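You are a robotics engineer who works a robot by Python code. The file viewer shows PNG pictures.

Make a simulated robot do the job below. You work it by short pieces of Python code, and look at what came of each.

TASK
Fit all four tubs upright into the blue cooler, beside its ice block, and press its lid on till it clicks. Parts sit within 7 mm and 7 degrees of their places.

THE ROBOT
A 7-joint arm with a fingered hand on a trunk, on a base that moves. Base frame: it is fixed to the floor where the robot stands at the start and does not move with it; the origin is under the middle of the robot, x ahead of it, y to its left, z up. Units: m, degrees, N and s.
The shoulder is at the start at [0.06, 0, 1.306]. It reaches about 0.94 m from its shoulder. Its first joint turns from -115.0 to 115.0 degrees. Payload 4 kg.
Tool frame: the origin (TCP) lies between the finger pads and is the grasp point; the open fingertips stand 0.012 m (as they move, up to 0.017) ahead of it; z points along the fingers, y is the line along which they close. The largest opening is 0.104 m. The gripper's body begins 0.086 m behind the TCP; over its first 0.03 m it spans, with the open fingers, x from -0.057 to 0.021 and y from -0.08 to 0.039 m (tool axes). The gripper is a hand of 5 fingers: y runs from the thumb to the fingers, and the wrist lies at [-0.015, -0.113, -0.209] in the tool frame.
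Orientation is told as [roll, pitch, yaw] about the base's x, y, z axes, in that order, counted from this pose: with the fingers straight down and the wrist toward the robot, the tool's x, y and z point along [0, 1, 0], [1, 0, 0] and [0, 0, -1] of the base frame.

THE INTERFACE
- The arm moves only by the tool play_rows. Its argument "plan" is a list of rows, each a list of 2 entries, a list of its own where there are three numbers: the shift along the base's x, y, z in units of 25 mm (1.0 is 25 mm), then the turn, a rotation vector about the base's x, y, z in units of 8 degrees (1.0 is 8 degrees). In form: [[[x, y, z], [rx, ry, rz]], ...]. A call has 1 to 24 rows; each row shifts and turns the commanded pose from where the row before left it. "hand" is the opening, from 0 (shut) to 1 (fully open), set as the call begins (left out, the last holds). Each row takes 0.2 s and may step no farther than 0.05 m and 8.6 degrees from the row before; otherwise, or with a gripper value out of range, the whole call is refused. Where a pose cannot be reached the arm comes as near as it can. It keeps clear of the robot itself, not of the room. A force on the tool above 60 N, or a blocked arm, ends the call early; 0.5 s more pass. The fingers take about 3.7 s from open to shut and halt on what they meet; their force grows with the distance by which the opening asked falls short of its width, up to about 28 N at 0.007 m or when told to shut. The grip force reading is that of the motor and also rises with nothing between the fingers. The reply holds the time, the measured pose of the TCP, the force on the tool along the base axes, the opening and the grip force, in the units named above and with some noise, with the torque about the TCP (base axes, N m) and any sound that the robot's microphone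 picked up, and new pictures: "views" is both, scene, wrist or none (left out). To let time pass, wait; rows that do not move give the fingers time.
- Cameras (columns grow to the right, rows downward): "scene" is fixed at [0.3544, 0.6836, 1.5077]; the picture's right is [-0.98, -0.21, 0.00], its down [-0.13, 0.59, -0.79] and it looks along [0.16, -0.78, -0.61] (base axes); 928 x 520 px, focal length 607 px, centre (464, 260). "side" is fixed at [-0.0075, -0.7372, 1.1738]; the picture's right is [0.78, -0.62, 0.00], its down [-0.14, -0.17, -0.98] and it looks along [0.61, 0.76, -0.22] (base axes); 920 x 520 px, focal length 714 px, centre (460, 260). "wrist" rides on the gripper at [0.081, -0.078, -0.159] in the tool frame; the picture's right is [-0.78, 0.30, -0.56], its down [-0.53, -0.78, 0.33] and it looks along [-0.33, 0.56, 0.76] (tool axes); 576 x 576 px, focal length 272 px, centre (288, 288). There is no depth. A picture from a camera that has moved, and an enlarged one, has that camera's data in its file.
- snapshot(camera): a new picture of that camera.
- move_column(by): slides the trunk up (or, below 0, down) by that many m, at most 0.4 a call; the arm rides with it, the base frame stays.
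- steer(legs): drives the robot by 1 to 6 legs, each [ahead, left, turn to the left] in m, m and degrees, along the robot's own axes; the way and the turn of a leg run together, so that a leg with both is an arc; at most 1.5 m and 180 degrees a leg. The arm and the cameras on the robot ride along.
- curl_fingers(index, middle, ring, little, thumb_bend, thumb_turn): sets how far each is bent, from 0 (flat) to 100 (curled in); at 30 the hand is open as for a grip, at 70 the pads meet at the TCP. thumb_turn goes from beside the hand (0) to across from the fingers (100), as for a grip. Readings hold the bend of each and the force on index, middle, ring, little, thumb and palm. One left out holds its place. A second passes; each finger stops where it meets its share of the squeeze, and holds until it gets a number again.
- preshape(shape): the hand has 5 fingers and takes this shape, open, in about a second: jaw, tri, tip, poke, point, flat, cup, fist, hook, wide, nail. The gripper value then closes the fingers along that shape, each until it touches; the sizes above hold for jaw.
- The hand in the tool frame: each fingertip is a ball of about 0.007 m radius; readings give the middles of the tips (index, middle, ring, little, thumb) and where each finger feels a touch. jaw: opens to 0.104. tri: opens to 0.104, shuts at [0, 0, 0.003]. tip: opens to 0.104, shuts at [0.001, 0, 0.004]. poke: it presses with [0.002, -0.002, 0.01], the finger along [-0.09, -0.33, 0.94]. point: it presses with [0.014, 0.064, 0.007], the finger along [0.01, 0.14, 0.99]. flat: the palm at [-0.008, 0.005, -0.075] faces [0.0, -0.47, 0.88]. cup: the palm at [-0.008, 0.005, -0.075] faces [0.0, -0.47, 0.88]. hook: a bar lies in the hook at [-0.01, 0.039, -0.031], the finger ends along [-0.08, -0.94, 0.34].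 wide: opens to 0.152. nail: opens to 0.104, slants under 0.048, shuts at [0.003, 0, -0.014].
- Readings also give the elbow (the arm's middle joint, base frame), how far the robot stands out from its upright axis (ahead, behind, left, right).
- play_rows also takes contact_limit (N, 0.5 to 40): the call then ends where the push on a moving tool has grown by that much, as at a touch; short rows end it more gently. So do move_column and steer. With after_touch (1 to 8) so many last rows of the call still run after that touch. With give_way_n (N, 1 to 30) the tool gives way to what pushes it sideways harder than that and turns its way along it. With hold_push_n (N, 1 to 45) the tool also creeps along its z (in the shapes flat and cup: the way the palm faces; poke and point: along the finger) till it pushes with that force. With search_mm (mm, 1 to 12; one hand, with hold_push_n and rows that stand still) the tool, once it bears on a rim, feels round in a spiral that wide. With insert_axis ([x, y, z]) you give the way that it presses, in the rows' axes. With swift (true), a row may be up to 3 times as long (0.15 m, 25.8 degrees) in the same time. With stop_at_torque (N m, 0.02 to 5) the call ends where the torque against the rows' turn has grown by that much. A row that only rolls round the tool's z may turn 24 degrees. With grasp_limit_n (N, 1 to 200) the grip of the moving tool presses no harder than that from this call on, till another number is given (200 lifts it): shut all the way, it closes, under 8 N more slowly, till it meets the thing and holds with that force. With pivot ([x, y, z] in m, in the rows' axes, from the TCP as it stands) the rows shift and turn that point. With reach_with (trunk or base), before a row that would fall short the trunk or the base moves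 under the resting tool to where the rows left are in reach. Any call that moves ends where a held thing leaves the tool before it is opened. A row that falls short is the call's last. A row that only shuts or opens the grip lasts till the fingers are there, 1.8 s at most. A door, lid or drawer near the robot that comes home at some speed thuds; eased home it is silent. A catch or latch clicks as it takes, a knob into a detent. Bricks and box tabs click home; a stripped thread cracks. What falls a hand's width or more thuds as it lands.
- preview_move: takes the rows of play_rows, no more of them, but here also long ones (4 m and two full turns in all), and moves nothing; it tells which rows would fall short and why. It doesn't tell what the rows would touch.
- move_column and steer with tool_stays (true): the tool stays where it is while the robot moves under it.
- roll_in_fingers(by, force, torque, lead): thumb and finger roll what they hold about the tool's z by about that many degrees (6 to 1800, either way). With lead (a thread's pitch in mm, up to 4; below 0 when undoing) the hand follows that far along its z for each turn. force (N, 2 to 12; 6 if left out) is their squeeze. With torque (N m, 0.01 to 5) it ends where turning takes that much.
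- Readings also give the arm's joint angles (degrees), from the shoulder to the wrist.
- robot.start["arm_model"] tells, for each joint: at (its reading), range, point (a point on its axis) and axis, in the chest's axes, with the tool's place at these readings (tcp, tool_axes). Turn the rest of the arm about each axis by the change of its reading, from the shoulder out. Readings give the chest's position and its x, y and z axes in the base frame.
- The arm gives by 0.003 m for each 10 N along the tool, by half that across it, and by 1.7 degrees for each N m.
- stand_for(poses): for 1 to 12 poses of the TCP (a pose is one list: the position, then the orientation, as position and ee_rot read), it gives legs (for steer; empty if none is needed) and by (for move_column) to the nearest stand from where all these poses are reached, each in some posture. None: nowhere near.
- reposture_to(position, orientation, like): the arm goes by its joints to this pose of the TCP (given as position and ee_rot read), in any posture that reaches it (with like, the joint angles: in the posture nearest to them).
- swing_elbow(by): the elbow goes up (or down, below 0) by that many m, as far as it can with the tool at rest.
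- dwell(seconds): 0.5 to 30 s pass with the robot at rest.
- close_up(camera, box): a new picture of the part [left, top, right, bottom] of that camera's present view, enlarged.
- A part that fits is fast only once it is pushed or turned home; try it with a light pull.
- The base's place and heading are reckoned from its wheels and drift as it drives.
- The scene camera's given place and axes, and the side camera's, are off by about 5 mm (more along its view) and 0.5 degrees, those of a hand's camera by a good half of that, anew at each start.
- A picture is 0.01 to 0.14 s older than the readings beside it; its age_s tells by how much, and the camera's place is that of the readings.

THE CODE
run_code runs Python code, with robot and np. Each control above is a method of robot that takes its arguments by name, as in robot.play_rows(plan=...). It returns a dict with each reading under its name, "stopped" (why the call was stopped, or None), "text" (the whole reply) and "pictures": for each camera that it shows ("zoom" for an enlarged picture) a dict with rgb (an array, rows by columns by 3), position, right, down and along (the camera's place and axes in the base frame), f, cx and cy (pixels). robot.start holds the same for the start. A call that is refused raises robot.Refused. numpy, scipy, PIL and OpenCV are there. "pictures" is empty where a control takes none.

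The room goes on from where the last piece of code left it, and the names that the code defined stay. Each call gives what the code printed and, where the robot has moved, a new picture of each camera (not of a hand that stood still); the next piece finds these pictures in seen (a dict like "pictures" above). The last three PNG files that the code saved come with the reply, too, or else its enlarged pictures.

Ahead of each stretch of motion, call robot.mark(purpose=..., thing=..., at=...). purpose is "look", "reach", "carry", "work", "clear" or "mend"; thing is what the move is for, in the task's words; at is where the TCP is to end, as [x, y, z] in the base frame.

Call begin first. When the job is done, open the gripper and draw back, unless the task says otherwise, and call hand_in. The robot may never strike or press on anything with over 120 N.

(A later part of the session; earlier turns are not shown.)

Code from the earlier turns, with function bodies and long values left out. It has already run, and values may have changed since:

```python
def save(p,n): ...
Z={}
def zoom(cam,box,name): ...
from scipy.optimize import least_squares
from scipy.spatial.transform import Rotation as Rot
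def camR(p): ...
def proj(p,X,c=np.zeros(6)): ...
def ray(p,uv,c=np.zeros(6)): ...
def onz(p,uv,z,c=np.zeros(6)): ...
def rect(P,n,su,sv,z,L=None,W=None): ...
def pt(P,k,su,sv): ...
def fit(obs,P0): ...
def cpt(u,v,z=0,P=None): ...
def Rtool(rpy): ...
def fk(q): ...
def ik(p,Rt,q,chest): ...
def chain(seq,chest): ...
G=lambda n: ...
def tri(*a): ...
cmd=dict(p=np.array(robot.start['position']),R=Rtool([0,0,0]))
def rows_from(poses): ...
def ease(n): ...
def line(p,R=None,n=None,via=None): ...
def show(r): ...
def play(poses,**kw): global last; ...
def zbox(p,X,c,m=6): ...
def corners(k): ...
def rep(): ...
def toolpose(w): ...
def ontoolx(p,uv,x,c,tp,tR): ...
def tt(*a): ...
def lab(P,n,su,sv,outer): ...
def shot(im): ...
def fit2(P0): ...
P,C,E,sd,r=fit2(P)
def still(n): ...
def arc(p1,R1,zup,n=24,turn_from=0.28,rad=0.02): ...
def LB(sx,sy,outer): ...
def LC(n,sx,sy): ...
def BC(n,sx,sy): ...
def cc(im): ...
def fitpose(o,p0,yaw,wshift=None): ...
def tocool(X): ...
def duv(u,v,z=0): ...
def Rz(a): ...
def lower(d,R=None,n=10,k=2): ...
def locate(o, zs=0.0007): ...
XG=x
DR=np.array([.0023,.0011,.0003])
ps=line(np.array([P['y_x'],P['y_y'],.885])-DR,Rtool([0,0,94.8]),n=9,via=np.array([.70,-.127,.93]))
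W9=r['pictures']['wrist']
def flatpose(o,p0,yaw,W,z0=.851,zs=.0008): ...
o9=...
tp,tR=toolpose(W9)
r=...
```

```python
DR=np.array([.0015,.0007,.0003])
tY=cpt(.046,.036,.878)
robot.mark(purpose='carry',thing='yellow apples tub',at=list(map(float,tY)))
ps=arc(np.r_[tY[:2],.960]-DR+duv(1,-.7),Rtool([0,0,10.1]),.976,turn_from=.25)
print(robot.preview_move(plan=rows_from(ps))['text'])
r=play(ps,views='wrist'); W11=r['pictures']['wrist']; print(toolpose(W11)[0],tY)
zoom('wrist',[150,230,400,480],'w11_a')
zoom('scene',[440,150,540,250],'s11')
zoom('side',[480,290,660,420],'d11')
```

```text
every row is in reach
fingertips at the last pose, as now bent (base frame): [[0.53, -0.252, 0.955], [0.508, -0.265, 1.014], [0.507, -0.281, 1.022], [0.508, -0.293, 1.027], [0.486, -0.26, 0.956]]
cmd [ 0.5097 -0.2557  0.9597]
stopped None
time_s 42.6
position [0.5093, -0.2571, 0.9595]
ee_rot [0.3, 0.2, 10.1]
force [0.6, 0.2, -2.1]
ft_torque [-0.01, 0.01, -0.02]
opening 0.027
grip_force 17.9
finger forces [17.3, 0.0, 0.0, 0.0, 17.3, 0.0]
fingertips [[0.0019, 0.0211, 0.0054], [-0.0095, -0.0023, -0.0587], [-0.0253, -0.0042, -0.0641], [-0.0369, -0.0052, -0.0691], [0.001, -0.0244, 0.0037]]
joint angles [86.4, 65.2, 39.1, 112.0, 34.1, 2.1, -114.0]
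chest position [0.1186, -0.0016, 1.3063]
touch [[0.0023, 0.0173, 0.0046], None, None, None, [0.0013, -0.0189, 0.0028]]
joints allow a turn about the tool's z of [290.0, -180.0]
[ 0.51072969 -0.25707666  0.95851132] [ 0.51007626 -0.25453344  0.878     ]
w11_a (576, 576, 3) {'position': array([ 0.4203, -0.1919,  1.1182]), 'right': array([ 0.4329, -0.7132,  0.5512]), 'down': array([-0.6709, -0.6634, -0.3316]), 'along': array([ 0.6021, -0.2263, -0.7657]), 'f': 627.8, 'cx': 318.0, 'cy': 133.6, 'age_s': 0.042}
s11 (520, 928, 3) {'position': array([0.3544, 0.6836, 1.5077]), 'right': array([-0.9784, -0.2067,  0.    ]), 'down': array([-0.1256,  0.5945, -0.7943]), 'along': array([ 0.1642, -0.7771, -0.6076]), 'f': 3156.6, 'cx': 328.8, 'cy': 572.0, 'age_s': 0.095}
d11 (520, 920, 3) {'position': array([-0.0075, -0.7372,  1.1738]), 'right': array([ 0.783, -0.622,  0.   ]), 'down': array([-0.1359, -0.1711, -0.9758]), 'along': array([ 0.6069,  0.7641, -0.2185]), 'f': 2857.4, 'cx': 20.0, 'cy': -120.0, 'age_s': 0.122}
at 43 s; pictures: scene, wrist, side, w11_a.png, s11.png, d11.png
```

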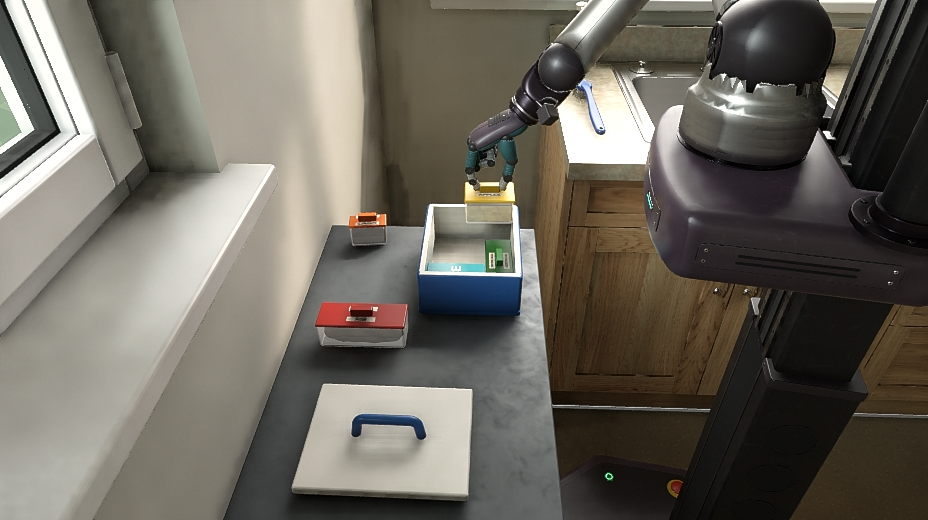

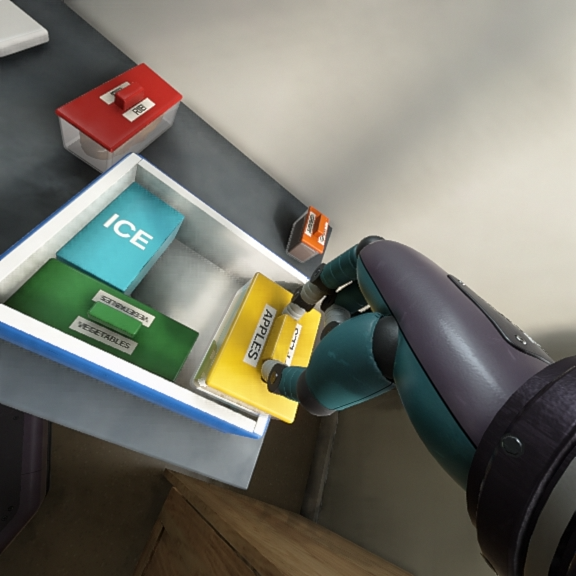

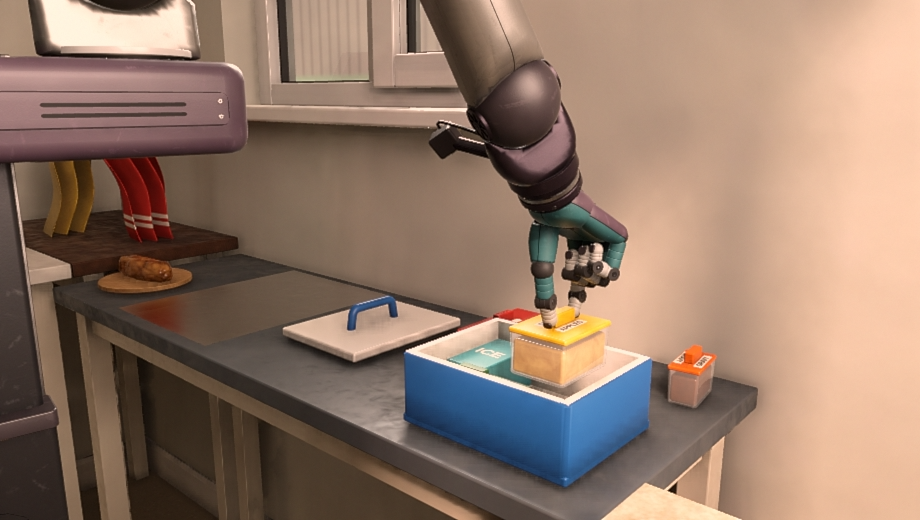

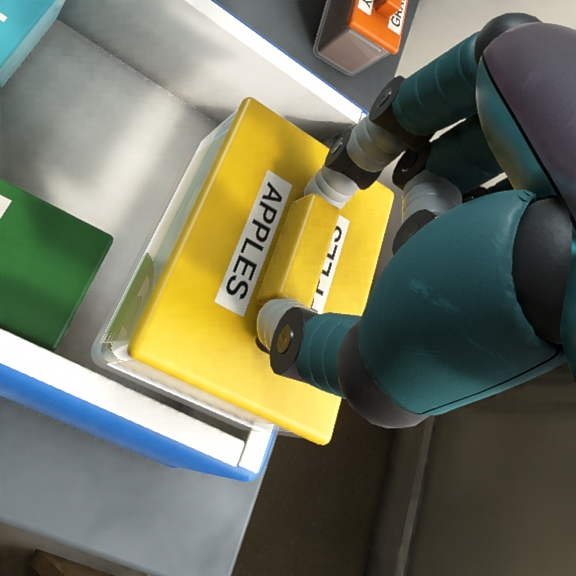

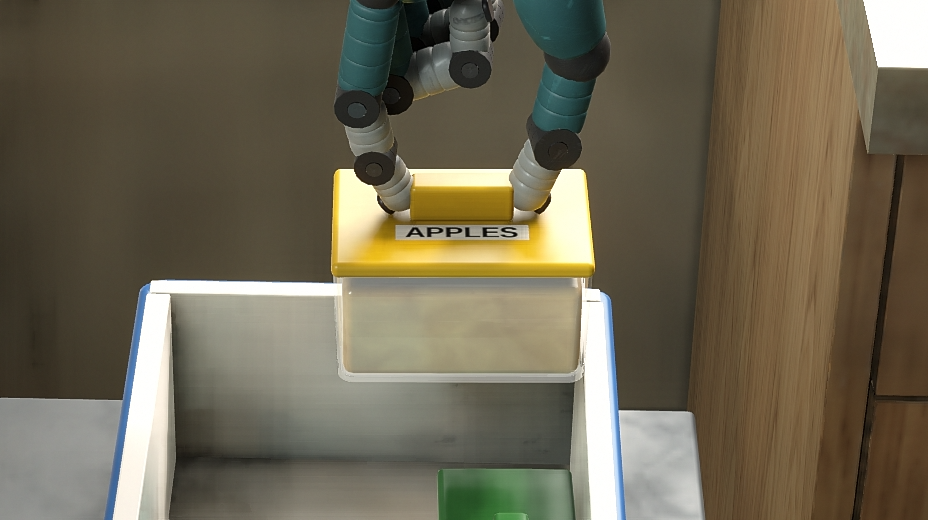

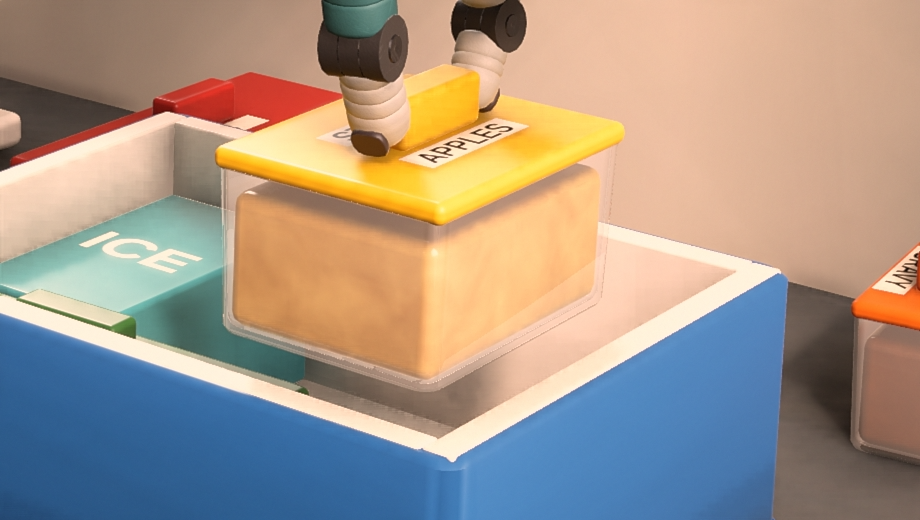

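```python
o11=[('w11_a',LB(1,1,1),269,170,.2),('w11_a',LB(1,1,0),292,185,.2),('w11_a',LB(-1,1,0),242,317,.2),('w11_a',LB(-1,1,1),214,302,.2),('w11_a',LB(1,-1,1),349,221,.2),
('w11_a',LC('y',1,1),248,95,.7),('w11_a',LC('y',-1,1),127,354,.7),('w11_a',LC('y',-1,-1),328,447,.7),('w11_a',LC('y',1,-1),395,193,.7),
('s11',LB(1,1,1),395,240,.2),('s11',LB(1,1,0),396,225,.2),('s11',LB(-1,1,1),529,240,.2),('s11',LB(-1,1,0),528,225,.2),
('s11',LC('y',1,1),331,266,.7),('s11',LC('y',-1,1),595,267,.7),('s11',LC('y',-1,-1),586,169,.7),('s11',LC('y',1,-1),335,169,.7),('s11',BC('y',1,1),342,381,1),('s11',BC('y',-1,1),580,382,1),
('d11',LB(-1,-1,1),425,168,.3),('d11',LB(-1,-1,0),399,160,.3),('d11',LB(1,-1,1),528,126,.3),('d11',LB(1,-1,0),501,119,.4),
('d11',LC('y',-1,1),215,151,.7),('d11',LC('y',-1,-1),441,210,.7),('d11',LC('y',1,-1),625,124,.7),('d11',BC('y',-1,-1),432,393,1),('d11',BC('y',-1,1),226,329,1),('d11',BC('y',1,-1),599,301,1)]
dr=locate([('w11_a',pt(P,'c',-1,-1),246,444,.4),(W11,pt(P,'c',1,1),136,164,.5),('w11_a',XG[:3]+Rz(XG[5])@LC('g',-1,-1),114,237,.5),(W11,pt(P,'i',1,-1),185,216,.7),(W11,pt(P,'r',1,1),143,63,.7),(W11,pt(P,'r',-1,1),56,110,.7)])
x=fitpose(o11,[.51,-.25,.95],10,dr[:3]); print(tocool(x[:3]), tocool(x[:3]+Rot.from_euler('xyz',x[3:6],degrees=True).apply([0,0,-.05])))
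```

```text
drift [-0.   1.1  0.8] -0.02 [-0.2 -0.2  2.1  0.2  0.3  0.8 -0.2  0.3  0.9 -1.5 -1.3 -1.   1.1 -0.1]
pose [ 508.9 -253.8  947.4] [ 0.5   0.33 11.07] wshift [-0.   0.8  0.9] rms 1.15
[ 45.   36.9 947.4] [ 44.7  37.4 897.4]
at 43 s; pictures: none, as the robot has not moved
```

```python
def fixR(x,yaw,g=.8):
    return Rot.from_euler('xyz',[x[3]*(1-g),x[4]*(1-g),yaw],degrees=True).as_matrix()@Rot.from_euler('xyz',x[3:6],degrees=True).as_matrix().T@cmd['R']
r=play(lower(duv(1.2,-.9,-51),fixR(x,10.1)),contact_limit=3,views='wrist'); W12=r['pictures']['wrist']; print(toolpose(W12)[0])
zoom('wrist',[150,230,400,480],'w12_a')
zoom('scene',[440,180,540,260],'s12')
zoom('side',[480,315,660,415],'d12')
```

```text
cmd [ 0.511  -0.2564  0.9087]
stopped None
time_s 45.4
position [0.5104, -0.2563, 0.9076]
ee_rot [-0.6, -0.1, 9.3]
force [-0.1, -0.6, -1.5]
ft_torque [-0.01, 0.02, 0.0]
opening 0.0263
grip_force 17.7
finger forces [17.9, 0.0, 0.1, 0.0, 17.9, 0.1]
fingertips [[0.0019, 0.0211, 0.0054], [-0.0095, -0.0023, -0.0587], [-0.0253, -0.0042, -0.0641], [-0.0369, -0.0052, -0.0691], [0.0023, -0.0222, 0.0027]]
joint angles [88.5, 76.1, 40.3, 108.5, 28.9, -3.8, -116.4]
chest position [0.1186, -0.0017, 1.3063]
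touch [[0.0023, 0.0184, 0.0048], None, None, None, [0.0023, -0.0183, 0.003]]
joints allow a turn about the tool's z of [90.0, -180.0]
[ 0.51037454 -0.25675608  0.90834939]
w12_a (576, 576, 3) {'position': array([ 0.4195, -0.1876,  1.0661]), 'right': array([ 0.4143, -0.7126,  0.5662]), 'down': array([-0.6793, -0.6561, -0.3288]), 'along': array([ 0.6058, -0.2484, -0.7559]), 'f': 627.8, 'cx': 318.0, 'cy': 133.6, 'age_s': 0.042}
s12 (520, 928, 3) {'position': array([0.3544, 0.6836, 1.5077]), 'right': array([-0.9784, -0.2067,  0.    ]), 'down': array([-0.1256,  0.5945, -0.7943]), 'along': array([ 0.1642, -0.7771, -0.6076]), 'f': 3945.8, 'cx': 295.0, 'cy': 520.0, 'age_s': 0.096}
d12 (520, 920, 3) {'position': array([-0.0075, -0.7372,  1.1738]), 'right': array([ 0.783, -0.622,  0.   ]), 'down': array([-0.1359, -0.1711, -0.9758]), 'along': array([ 0.6069,  0.7641, -0.2185]), 'f': 3651.1, 'cx': -102.2, 'cy': -276.7, 'age_s': 0.122}
at 45 s; pictures: scene, wrist, side, w12_a.png, s12.png, d12.png
```

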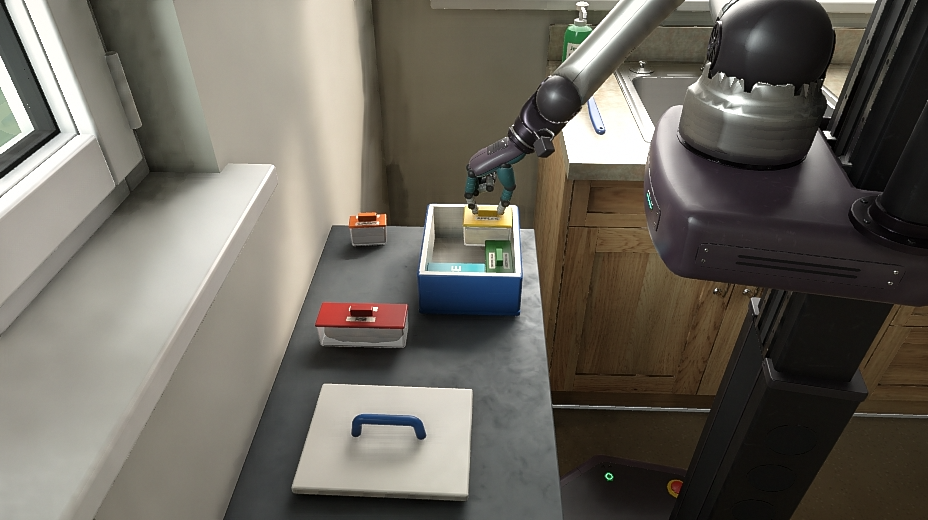

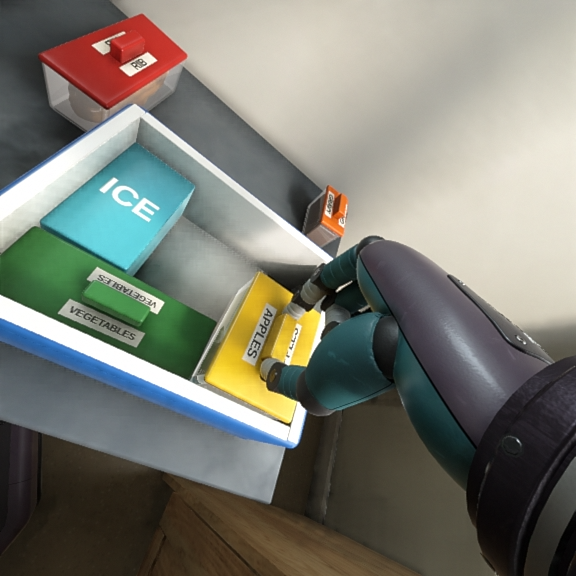

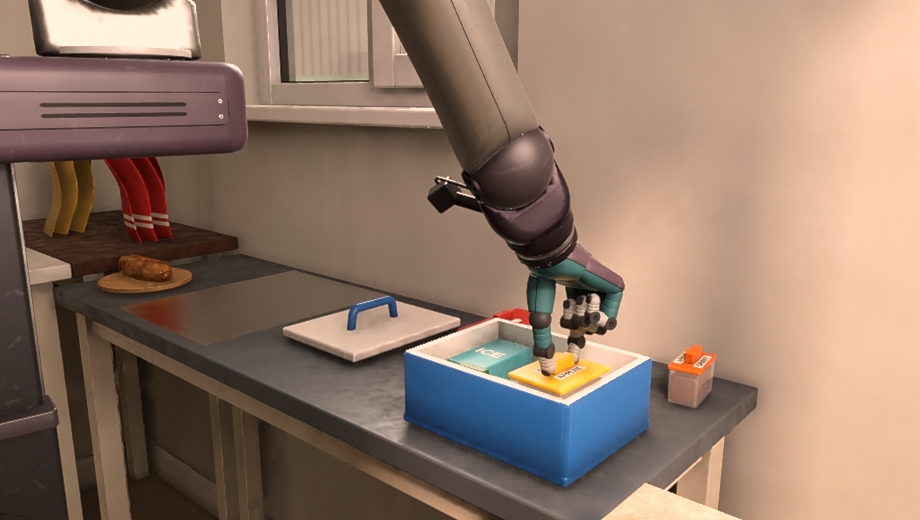

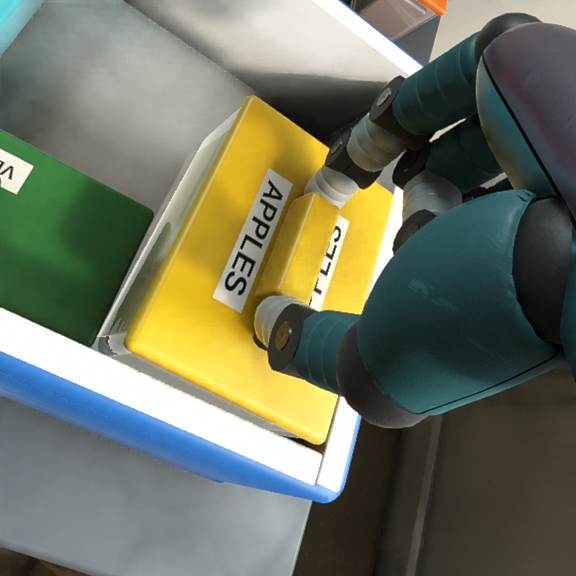

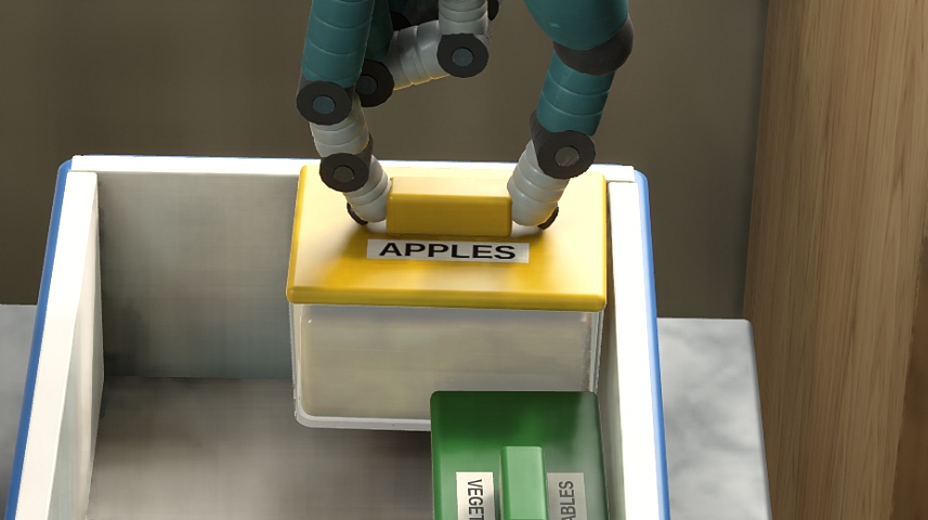

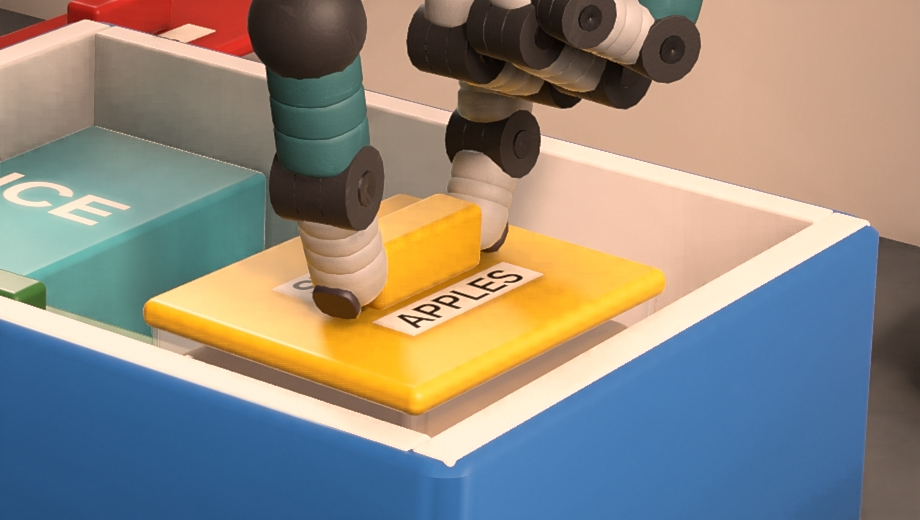

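```python
o12=[('w12_a',LB(1,1,1),270,169,.2),('w12_a',LB(1,1,0),293,184,.2),('w12_a',LB(-1,1,0),241,313,.2),('w12_a',LB(-1,1,1),213,297,.2),('w12_a',LB(1,-1,1),349,221,.2),
('w12_a',LC('y',1,1),251,94,.7),('w12_a',LC('y',-1,1),124,346,.7),('w12_a',LC('y',-1,-1),323,447,.7),('w12_a',LC('y',1,-1),396,194,.7),
('s12',LB(1,1,1),367,259,.2),('s12',LB(1,1,0),368,239,.2),('s12',LB(-1,1,1),528,263,.2),('s12',LB(-1,1,0),529,243,.2),
('s12',LC('y',1,1),286,290,.7),('s12',LC('y',-1,1),606,299,.7),('s12',LC('y',-1,-1),604,173,.7),('s12',LC('y',1,-1),302,165,.7),('s12',BC('y',1,1),299,426,1),
('d12',LB(-1,-1,1),411,335,.3),('d12',LB(-1,-1,0),373,321,.3),('d12',LB(1,-1,1),543,272,.3),('d12',LB(1,-1,0),506,261,.4),
('d12',LC('y',-1,1),143,303,.7),('d12',LC('y',-1,-1),414,394,.7),('d12',LC('y',1,-1),667,270,.7)]
dr=locate([('w12_a',pt(P,'c',-1,-1),323,453,.4),(W12,pt(P,'c',1,1),137,117,.5),('w12_a',XG[:3]+Rz(XG[5])@LC('g',-1,-1),155,211,.5),(W12,pt(P,'i',1,-1),197,184,.7),(W12,pt(P,'r',1,1),142,13,.7),(W12,pt(P,'r',-1,1),39,57,.7)])
x=fitpose(o12,[.51,-.25,.9],10,dr[:3]); print(tocool(x[:3]), tocool(x[:3]+Rot.from_euler('xyz',x[3:6],degrees=True).apply([0,0,-.05])))
print('C',tocool(onz(Z['w12_a'],(323,453),P['c_z']-x[8],C[2])+x[6:]),tocool(onz(Z['d12'],(433,437),P['c_z'],C[1])),tocool(onz(Z['s12'],(609,181),P['c_z'],C[0])))
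```

```text
drift [0.7 0.9 0.9] 0.03 [-0.2  0.1  4.9  1.   0.5 -0.3 -1.6  2.4  1.  -1.  -1.  -5.4  1.3  0.1]
pose [ 510.9 -253.1  896.6] [0.01 0.26 8.58] wshift [1.3 1.2 0.9] rms 0.84
[ 47.1  37.3 896.6] [ 46.8  37.3 846.6]
C [  0.6   0.1 889. ] [  0.5   0.3 889. ] [ -0.   -0.7 889. ]
at 45 s; pictures: none, as the robot has not moved
```

```python
r=play(lower(duv(-.9,-1.2,-31),fixR(x,10.0,.5),n=9),contact_limit=3,views='wrist'); W13=r['pictures']['wrist']; print(toolpose(W13)[0])
zoom('wrist',[150,230,400,480],'w13_a')
zoom('scene',[440,190,540,270],'s13')
zoom('side',[480,315,660,415],'d13')
```

```text
cmd [ 0.5092 -0.2578  0.879 ]
stopped stopped in row 9: the force on the tool changed by as much as was asked; the commanded pose now lies on the row's line, as far along as the tool got
time_s 48.0
position [0.5092, -0.2578, 0.879]
ee_rot [-0.4, -0.2, 10.8]
force [-1.2, -0.7, -2.1]
ft_torque [0.0, -0.02, 0.01]
opening 0.0263
grip_force 18.2
finger forces [17.7, 0.0, 0.1, 0.1, 18.1, 0.0]
fingertips [[0.0019, 0.0211, 0.0054], [-0.0095, -0.0023, -0.0587], [-0.0253, -0.0042, -0.0641], [-0.0369, -0.0052, -0.0691], [0.0023, -0.0222, 0.0027]]
joint angles [88.2, 81.0, 39.0, 104.8, 26.0, -2.8, -117.8]
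chest position [0.1184, -0.0016, 1.3063]
touch [[0.0024, 0.0169, 0.005], None, None, None, [0.0023, -0.02, 0.0025]]
joints allow a turn about the tool's z of [70.0, -170.0]
stopped in row 9 the force on the tool changed by as much as was asked; the commanded pose now lies on the row's line, as far along as the tool got
[ 0.50942342 -0.25789323  0.87838768]
w13_a (576, 576, 3) {'position': array([ 0.4166, -0.192 ,  1.0364]), 'right': array([ 0.4344, -0.7028,  0.5634]), 'down': array([-0.6602, -0.6739, -0.3315]), 'along': array([ 0.6127, -0.2279, -0.7568]), 'f': 627.8, 'cx': 318.0, 'cy': 133.6, 'age_s': 0.036}
s13 (520, 928, 3) {'position': array([0.3544, 0.6836, 1.5077]), 'right': array([-0.9784, -0.2067,  0.    ]), 'down': array([-0.1256,  0.5945, -0.7943]), 'along': array([ 0.1642, -0.7771, -0.6076]), 'f': 3945.8, 'cx': 295.0, 'cy': 455.0, 'age_s': 0.123}
d13 (520, 920, 3) {'position': array([-0.0075, -0.7372,  1.1738]), 'right': array([ 0.783, -0.622,  0.   ]), 'down': array([-0.1359, -0.1711, -0.9758]), 'along': array([ 0.6069,  0.7641, -0.2185]), 'f': 3651.1, 'cx': -102.2, 'cy': -276.7, 'age_s': 0.083}
at 48 s; pictures: scene, wrist, side, w13_a.png, s13.png, d13.png
```

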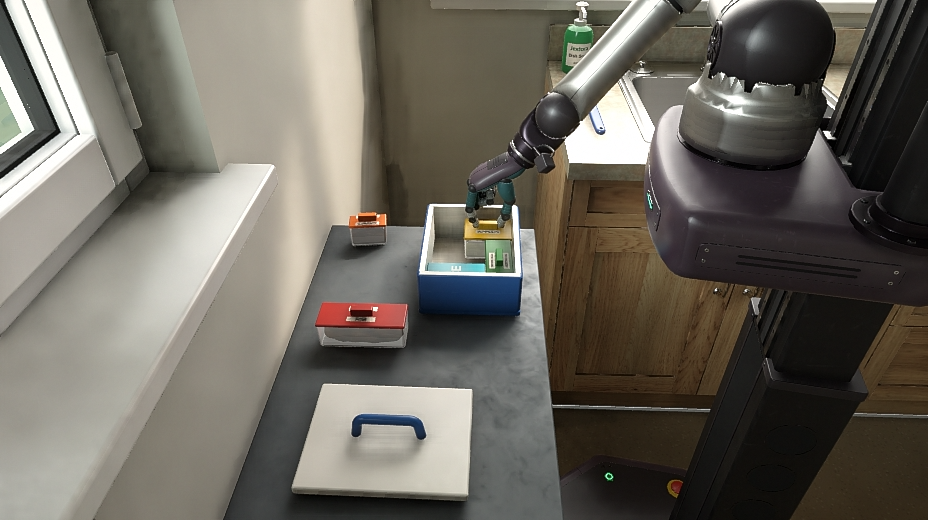

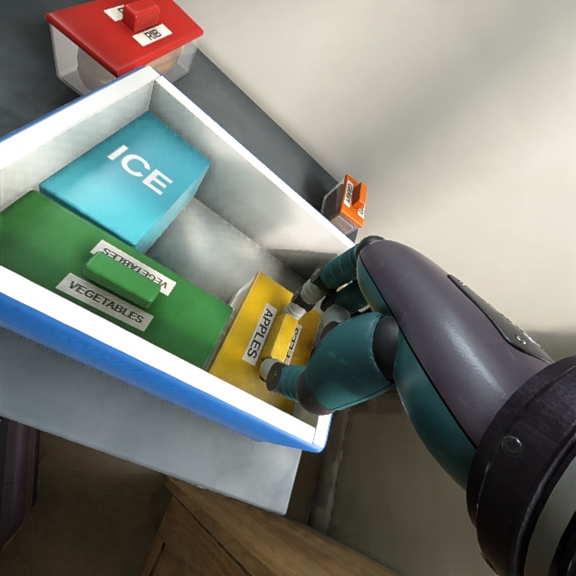

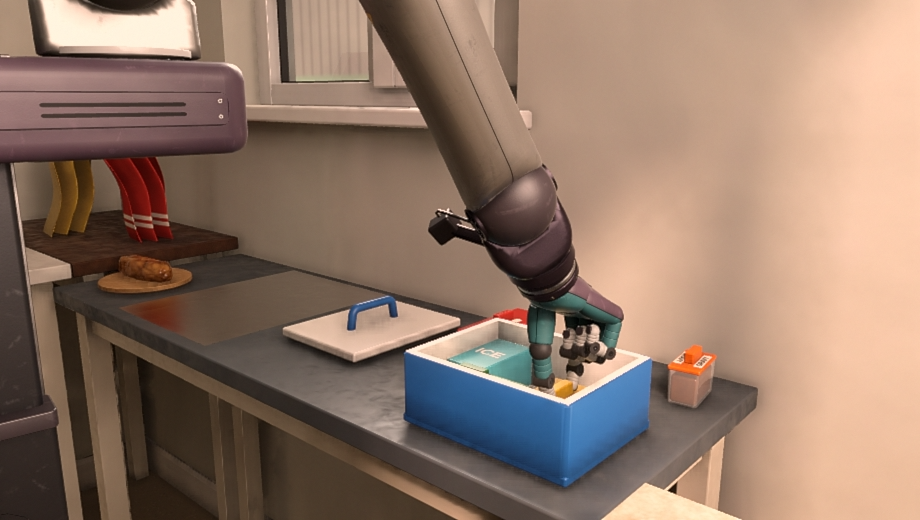

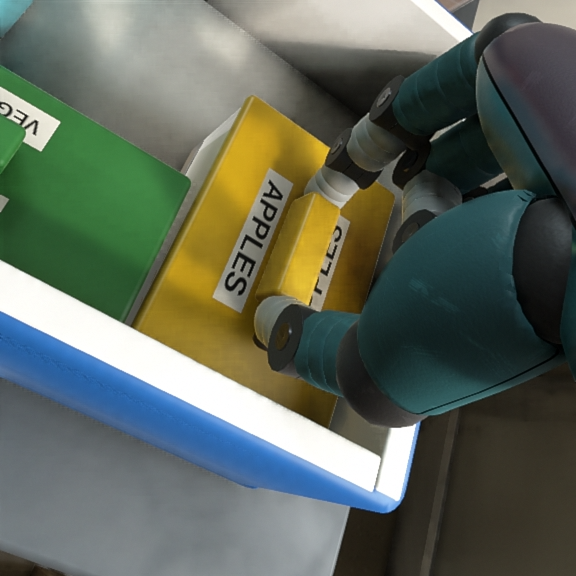

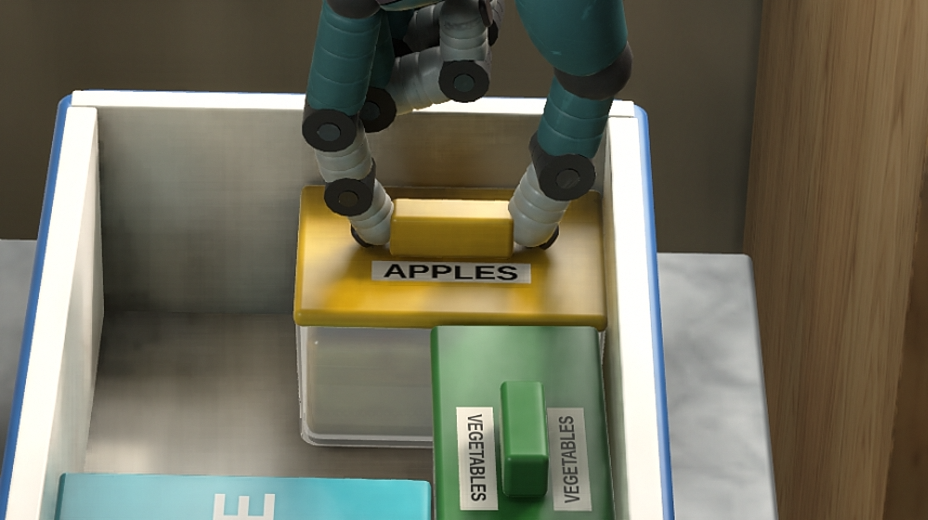

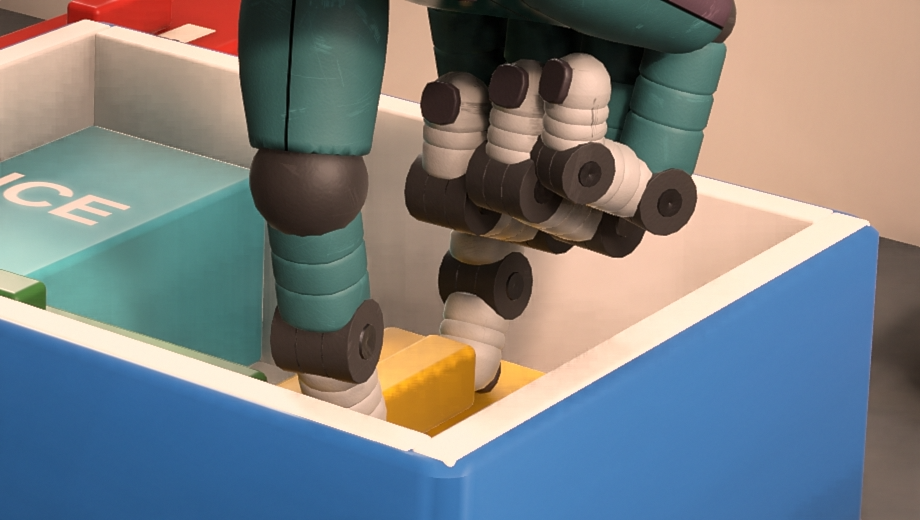

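```python
print([tocool(onz(Z['s13'],uv,.8665,C[0])) for uv in [(372,280),(531,283),(373,261),(531,264)]])
robot.mark(purpose='clear',thing='yellow apples tub',at=[.51,-.257,.92])
dn=[(cmd['p']-[0,0,.0005],cmd['R'])]*3
r=play(dn+line(cmd['p']+[.002,.002,.04],n=4),hand=0.40)
DR=np.array([.001,.0009,.0004])
robot.mark(purpose='reach',thing='red rib tub',at=[float(P['r_x']),float(P['r_y']),.863])
ps=line(np.array([P['r_x'],P['r_y'],.885])-DR+duv(.8,-.5),Rtool([0,0,10.1]),n=14,via=np.array([.645,-.03,.97]))
print(robot.preview_move(plan=rows_from(ps))['text'])
r=play(ps,hand=.48,views='wrist'); W14=r['pictures']['wrist']; print(toolpose(W14)[0])
zoom('wrist',[160,262,360,462],'w14_a')
zoom('scene',[310,270,415,355],'s14')
zoom('side',[440,290,580,380],'d14')
```

```text
[array([ 68.5,  53.9, 866.5]), array([ 22.8,  53.9, 866.5]), array([ 68.4,  44.2, 866.5]), array([ 22.7,  44.3, 866.5])]
cmd [ 0.5112 -0.2558  0.919 ]
stopped None
time_s 50.5
position [0.512, -0.2558, 0.9166]
ee_rot [-0.4, -0.1, 10.8]
force [-0.2, -0.6, 0.1]
ft_torque [0.0, 0.02, 0.05]
opening 0.0434
grip_force 0.0
finger forces [0.1, 0.1, 0.1, 0.0, 0.1, 0.1]
fingertips [[0.0001, 0.0278, 0.0037], [-0.0092, -0.0036, -0.047], [-0.0256, -0.0073, -0.0553], [-0.0368, -0.0076, -0.0619], [-0.0002, -0.0297, 0.0028]]
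joint angles [87.4, 73.9, 39.6, 108.7, 27.8, -1.4, -114.4]
chest position [0.1184, -0.0014, 1.3063]
joints allow a turn about the tool's z of [110.0, -170.0]
every row is in reach
fingertips at the last pose, as now bent (base frame): [[0.697, 0.011, 0.879], [0.668, -0.003, 0.93], [0.666, -0.019, 0.938], [0.668, -0.031, 0.945], [0.641, 0.002, 0.88]]
cmd [0.668  0.007  0.8846]
stopped None
time_s 53.8
position [0.6693, 0.0073, 0.8835]
ee_rot [-0.3, 0.2, 9.9]
force [-0.2, -0.8, -0.4]
ft_torque [0.01, 0.02, -0.01]
opening 0.0488
grip_force 0.0
finger forces [0.1, 0.0, 0.1, 0.0, 0.1, 0.0]
fingertips [[0.0002, 0.032, 0.0039], [-0.0092, -0.0036, -0.047], [-0.0256, -0.0073, -0.0553], [-0.0368, -0.0076, -0.0619], [0.0002, -0.033, 0.0034]]
joint angles [50.4, 93.0, 54.4, 102.6, 32.4, -38.6, -101.2]
chest position [0.1202, -0.0006, 1.3065]
joints allow a turn about the tool's z of [70.0, -190.0]
[0.67042919 0.00847901 0.88320257]
w14_a (576, 576, 3) {'position': array([0.5799, 0.0759, 1.0419]), 'right': array([ 0.4267, -0.71  ,  0.5601]), 'down': array([-0.6739, -0.6627, -0.3267]), 'along': array([ 0.6031, -0.2381, -0.7613]), 'f': 784.8, 'cx': 368.6, 'cy': 74.9, 'age_s': 0.021}
s14 (520, 928, 3) {'position': array([0.3544, 0.6836, 1.5077]), 'right': array([-0.9784, -0.2067,  0.    ]), 'down': array([-0.1256,  0.5945, -0.7943]), 'along': array([ 0.1642, -0.7771, -0.6076]), 'f': 3713.7, 'cx': 1084.9, 'cy': -61.2, 'age_s': 0.108}
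d14 (520, 920, 3) {'position': array([-0.0075, -0.7372,  1.1738]), 'right': array([ 0.783, -0.622,  0.   ]), 'down': array([-0.1359, -0.1711, -0.9758]), 'along': array([ 0.6069,  0.7641, -0.2185]), 'f': 4127.3, 'cx': 171.1, 'cy': -173.3, 'age_s': 0.068}
at 54 s; pictures: scene, wrist, side, w14_a.png, s14.png, d14.png
```

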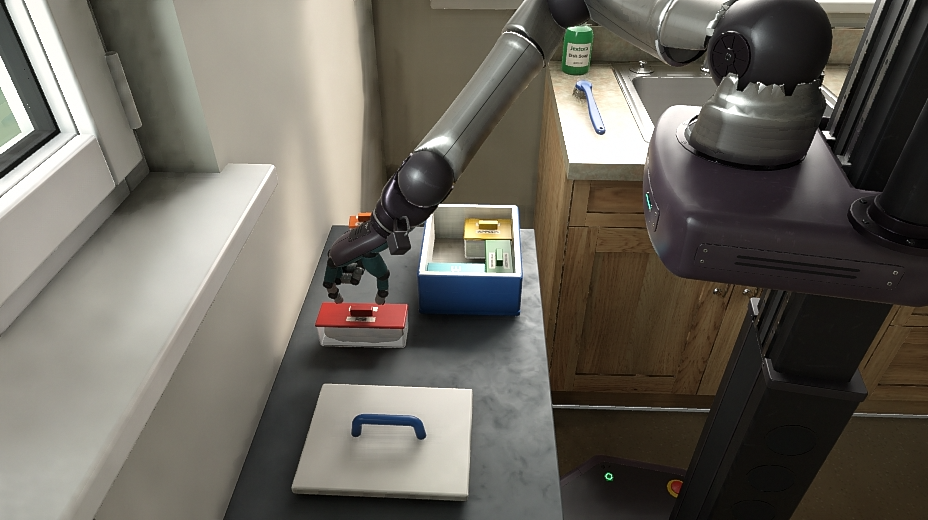

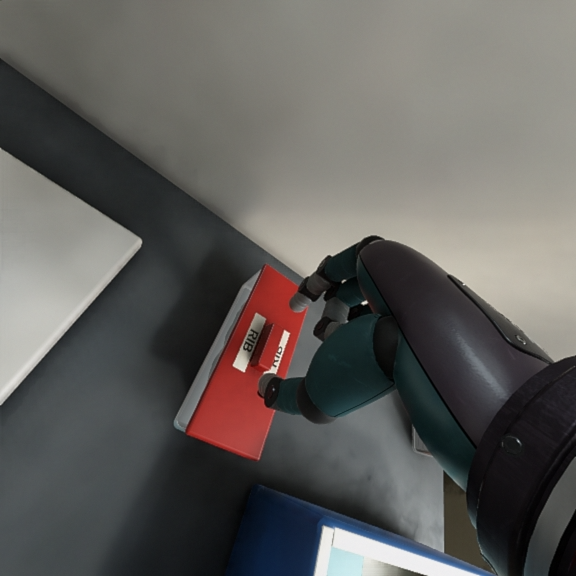

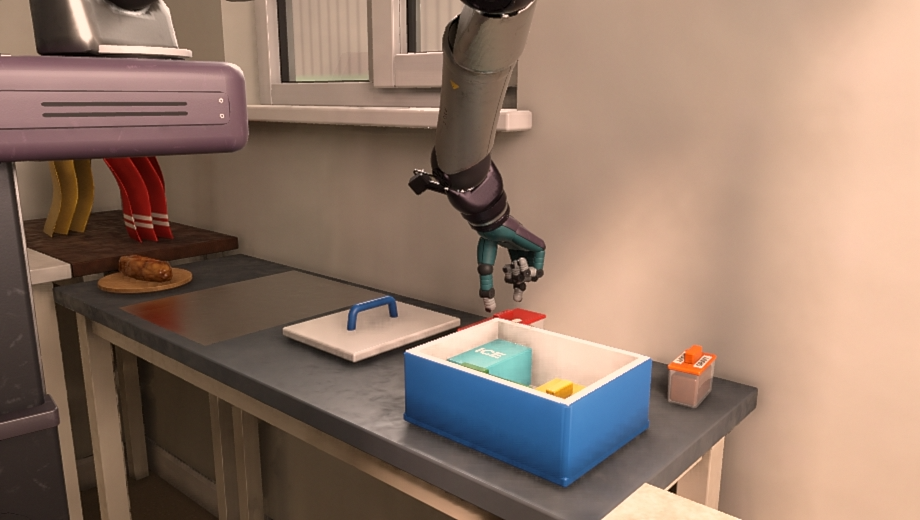

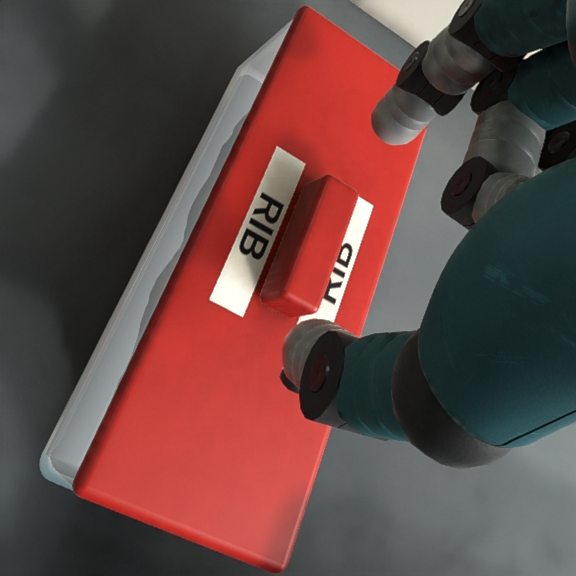

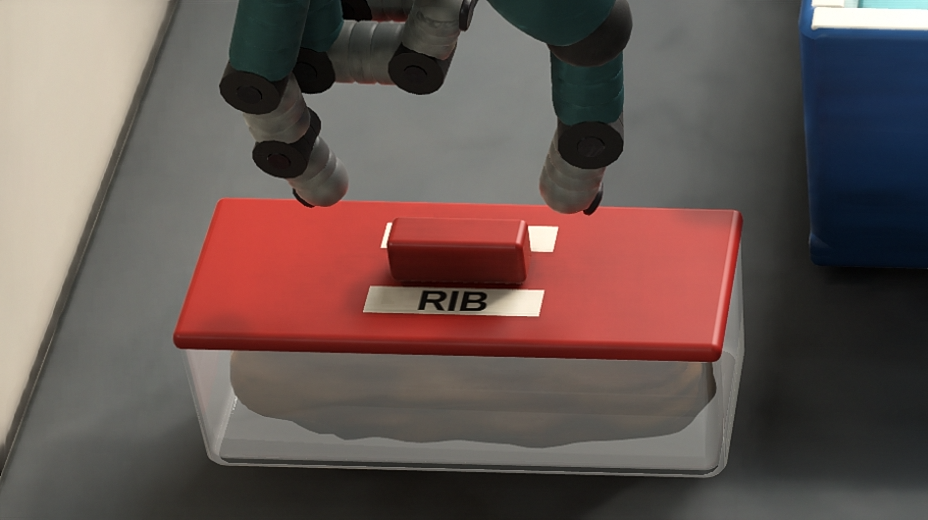

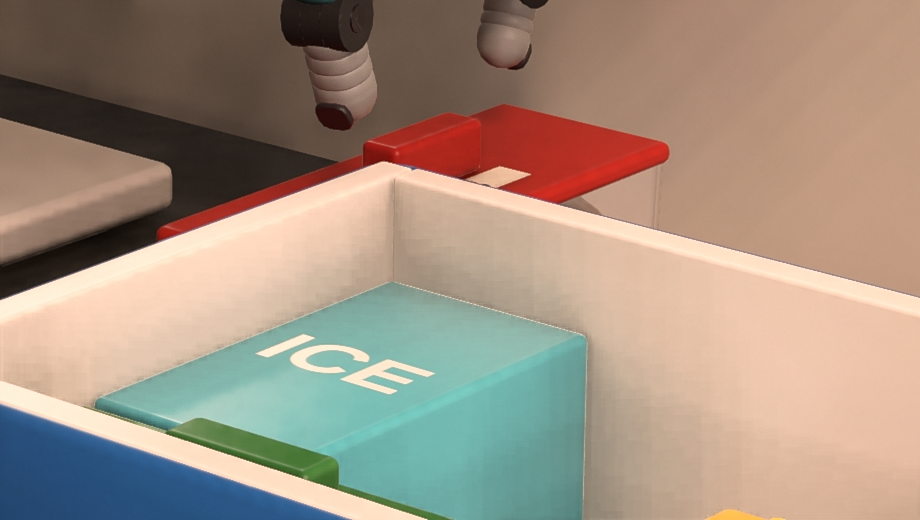

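```python
o14=[('w14_a',LB(1,1,1),277,146,.2),('w14_a',LB(1,1,0),306,163,.2),('w14_a',LB(-1,1,0),243,317,.2),('w14_a',LB(-1,1,1),209,299,.2),('w14_a',LB(1,-1,1),373,205,.2),('w14_a',LC('r',1,1),303,4,.7),('w14_a',LC('r',-1,1),71,490,.7),('w14_a',LC('r',-1,-1),282,575,.7)]
x,rel=flatpose(o14,[.67,0,.85],10,W14,z0=.8507)
mid=(tri((Z['d14'],(347,98),C[1]),(Z['s14'],(570,185),C[0]))+tri((Z['d14'],(503,44),C[1]),(Z['s14'],(321,181),C[0])))/2
print('tips mid by fixed',mid,np.array([P['r_x'],P['r_y'],.8507+.009])-mid)
d1=rel+duv(.7,-.5,12.3); d2=np.array([P['r_x'],P['r_y'],.8507+.009])-mid+duv(.2,-.4); print(d1,d2)
if np.abs(d1-d2).max()<.002:
    r=play(lower((d1+d2)/2,n=5),contact_limit=4)
    if not r['stopped']:
        r=play(still(2),hand=0,views='wrist'); W15=r['pictures']['wrist']; print(toolpose(W15)[0])
        zoom('wrist',[160,250,380,470],'w15_a')
        zoom('scene',[310,270,415,355],'s15')
        zoom('scene',[410,195,540,290],'s15c')
```

```text
pose [668.8   8.5 850.7] 9.94 rel [ -1.6  -0.  -32.5] rms 0.69
tips mid by fixed [0.66927228 0.00792075 0.88019231] [-0.00111995  0.00034036 -0.02049231]
[-0.00081718 -0.00037268 -0.02018086] [-0.00085329 -0.00001866 -0.02049231]
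cmd [0.6672 0.0068 0.8643]
stopped None
time_s 55.7
position [0.668, 0.0076, 0.8635]
ee_rot [-0.3, 0.2, 9.8]
force [1.0, -1.0, 0.2]
ft_torque [0.0, -0.04, 0.03]
opening 0.0488
grip_force 0.0
finger forces [0.0, 0.0, 0.0, 0.0, 0.1, 0.1]
fingertips [[0.0002, 0.032, 0.0039], [-0.0092, -0.0036, -0.047], [-0.0256, -0.0073, -0.0553], [-0.0368, -0.0076, -0.0619], [0.0002, -0.033, 0.0034]]
joint angles [50.1, 95.7, 53.2, 100.6, 29.5, -38.0, -100.2]
chest position [0.1201, -0.0006, 1.3065]
joints allow a turn about the tool's z of [40.0, -180.0]
cmd [0.6672 0.0068 0.8643]
stopped None
time_s 57.8
position [0.6681, 0.0044, 0.8617]
ee_rot [-0.3, 0.1, 9.8]
force [0.3, -0.4, 1.3]
ft_torque [0.01, -0.05, 0.0]
opening 0.0305
grip_force 17.9
finger forces [16.3, 0.0, 0.0, 0.0, 17.0, 0.0]
fingertips [[0.0005, 0.0218, 0.004], [-0.0081, -0.0029, -0.0555], [-0.025, -0.0063, -0.0641], [-0.036, -0.0074, -0.069], [0.0001, -0.0227, 0.0032]]
joint angles [50.2, 95.7, 53.1, 100.6, 29.4, -37.9, -100.2]
chest position [0.1199, -0.0006, 1.3065]
mean force [-0.24, 0.05, 0.44]
touch [[-0.0002, 0.0182, 0.0043], None, None, None, [-0.0001, -0.0183, 0.0024]]
joints allow a turn about the tool's z of [40.0, -180.0]
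[0.6687417  0.0074485  0.86333729]
w15_a (576, 576, 3) {'position': array([0.5781, 0.0748, 1.022 ]), 'right': array([ 0.4242, -0.712 ,  0.5596]), 'down': array([-0.6748, -0.6607, -0.3288]), 'along': array([ 0.6039, -0.2381, -0.7607]), 'f': 713.5, 'cx': 335.1, 'cy': 99.5, 'age_s': 0.037}
s15 (520, 928, 3) {'position': array([0.3544, 0.6836, 1.5077]), 'right': array([-0.9784, -0.2067,  0.    ]), 'down': array([-0.1256,  0.5945, -0.7943]), 'along': array([ 0.1642, -0.7771, -0.6076]), 'f': 3713.7, 'cx': 1084.9, 'cy': -61.2, 'age_s': 0.124}
s15c (520, 928, 3) {'position': array([0.3544, 0.6836, 1.5077]), 'right': array([-0.9784, -0.2067,  0.    ]), 'down': array([-0.1256,  0.5945, -0.7943]), 'along': array([ 0.1642, -0.7771, -0.6076]), 'f': 3322.8, 'cx': 403.8, 'cy': 355.8, 'age_s': 0.124}
at 58 s; pictures: scene, wrist, side, w15_a.png, s15.png, s15c.png
```

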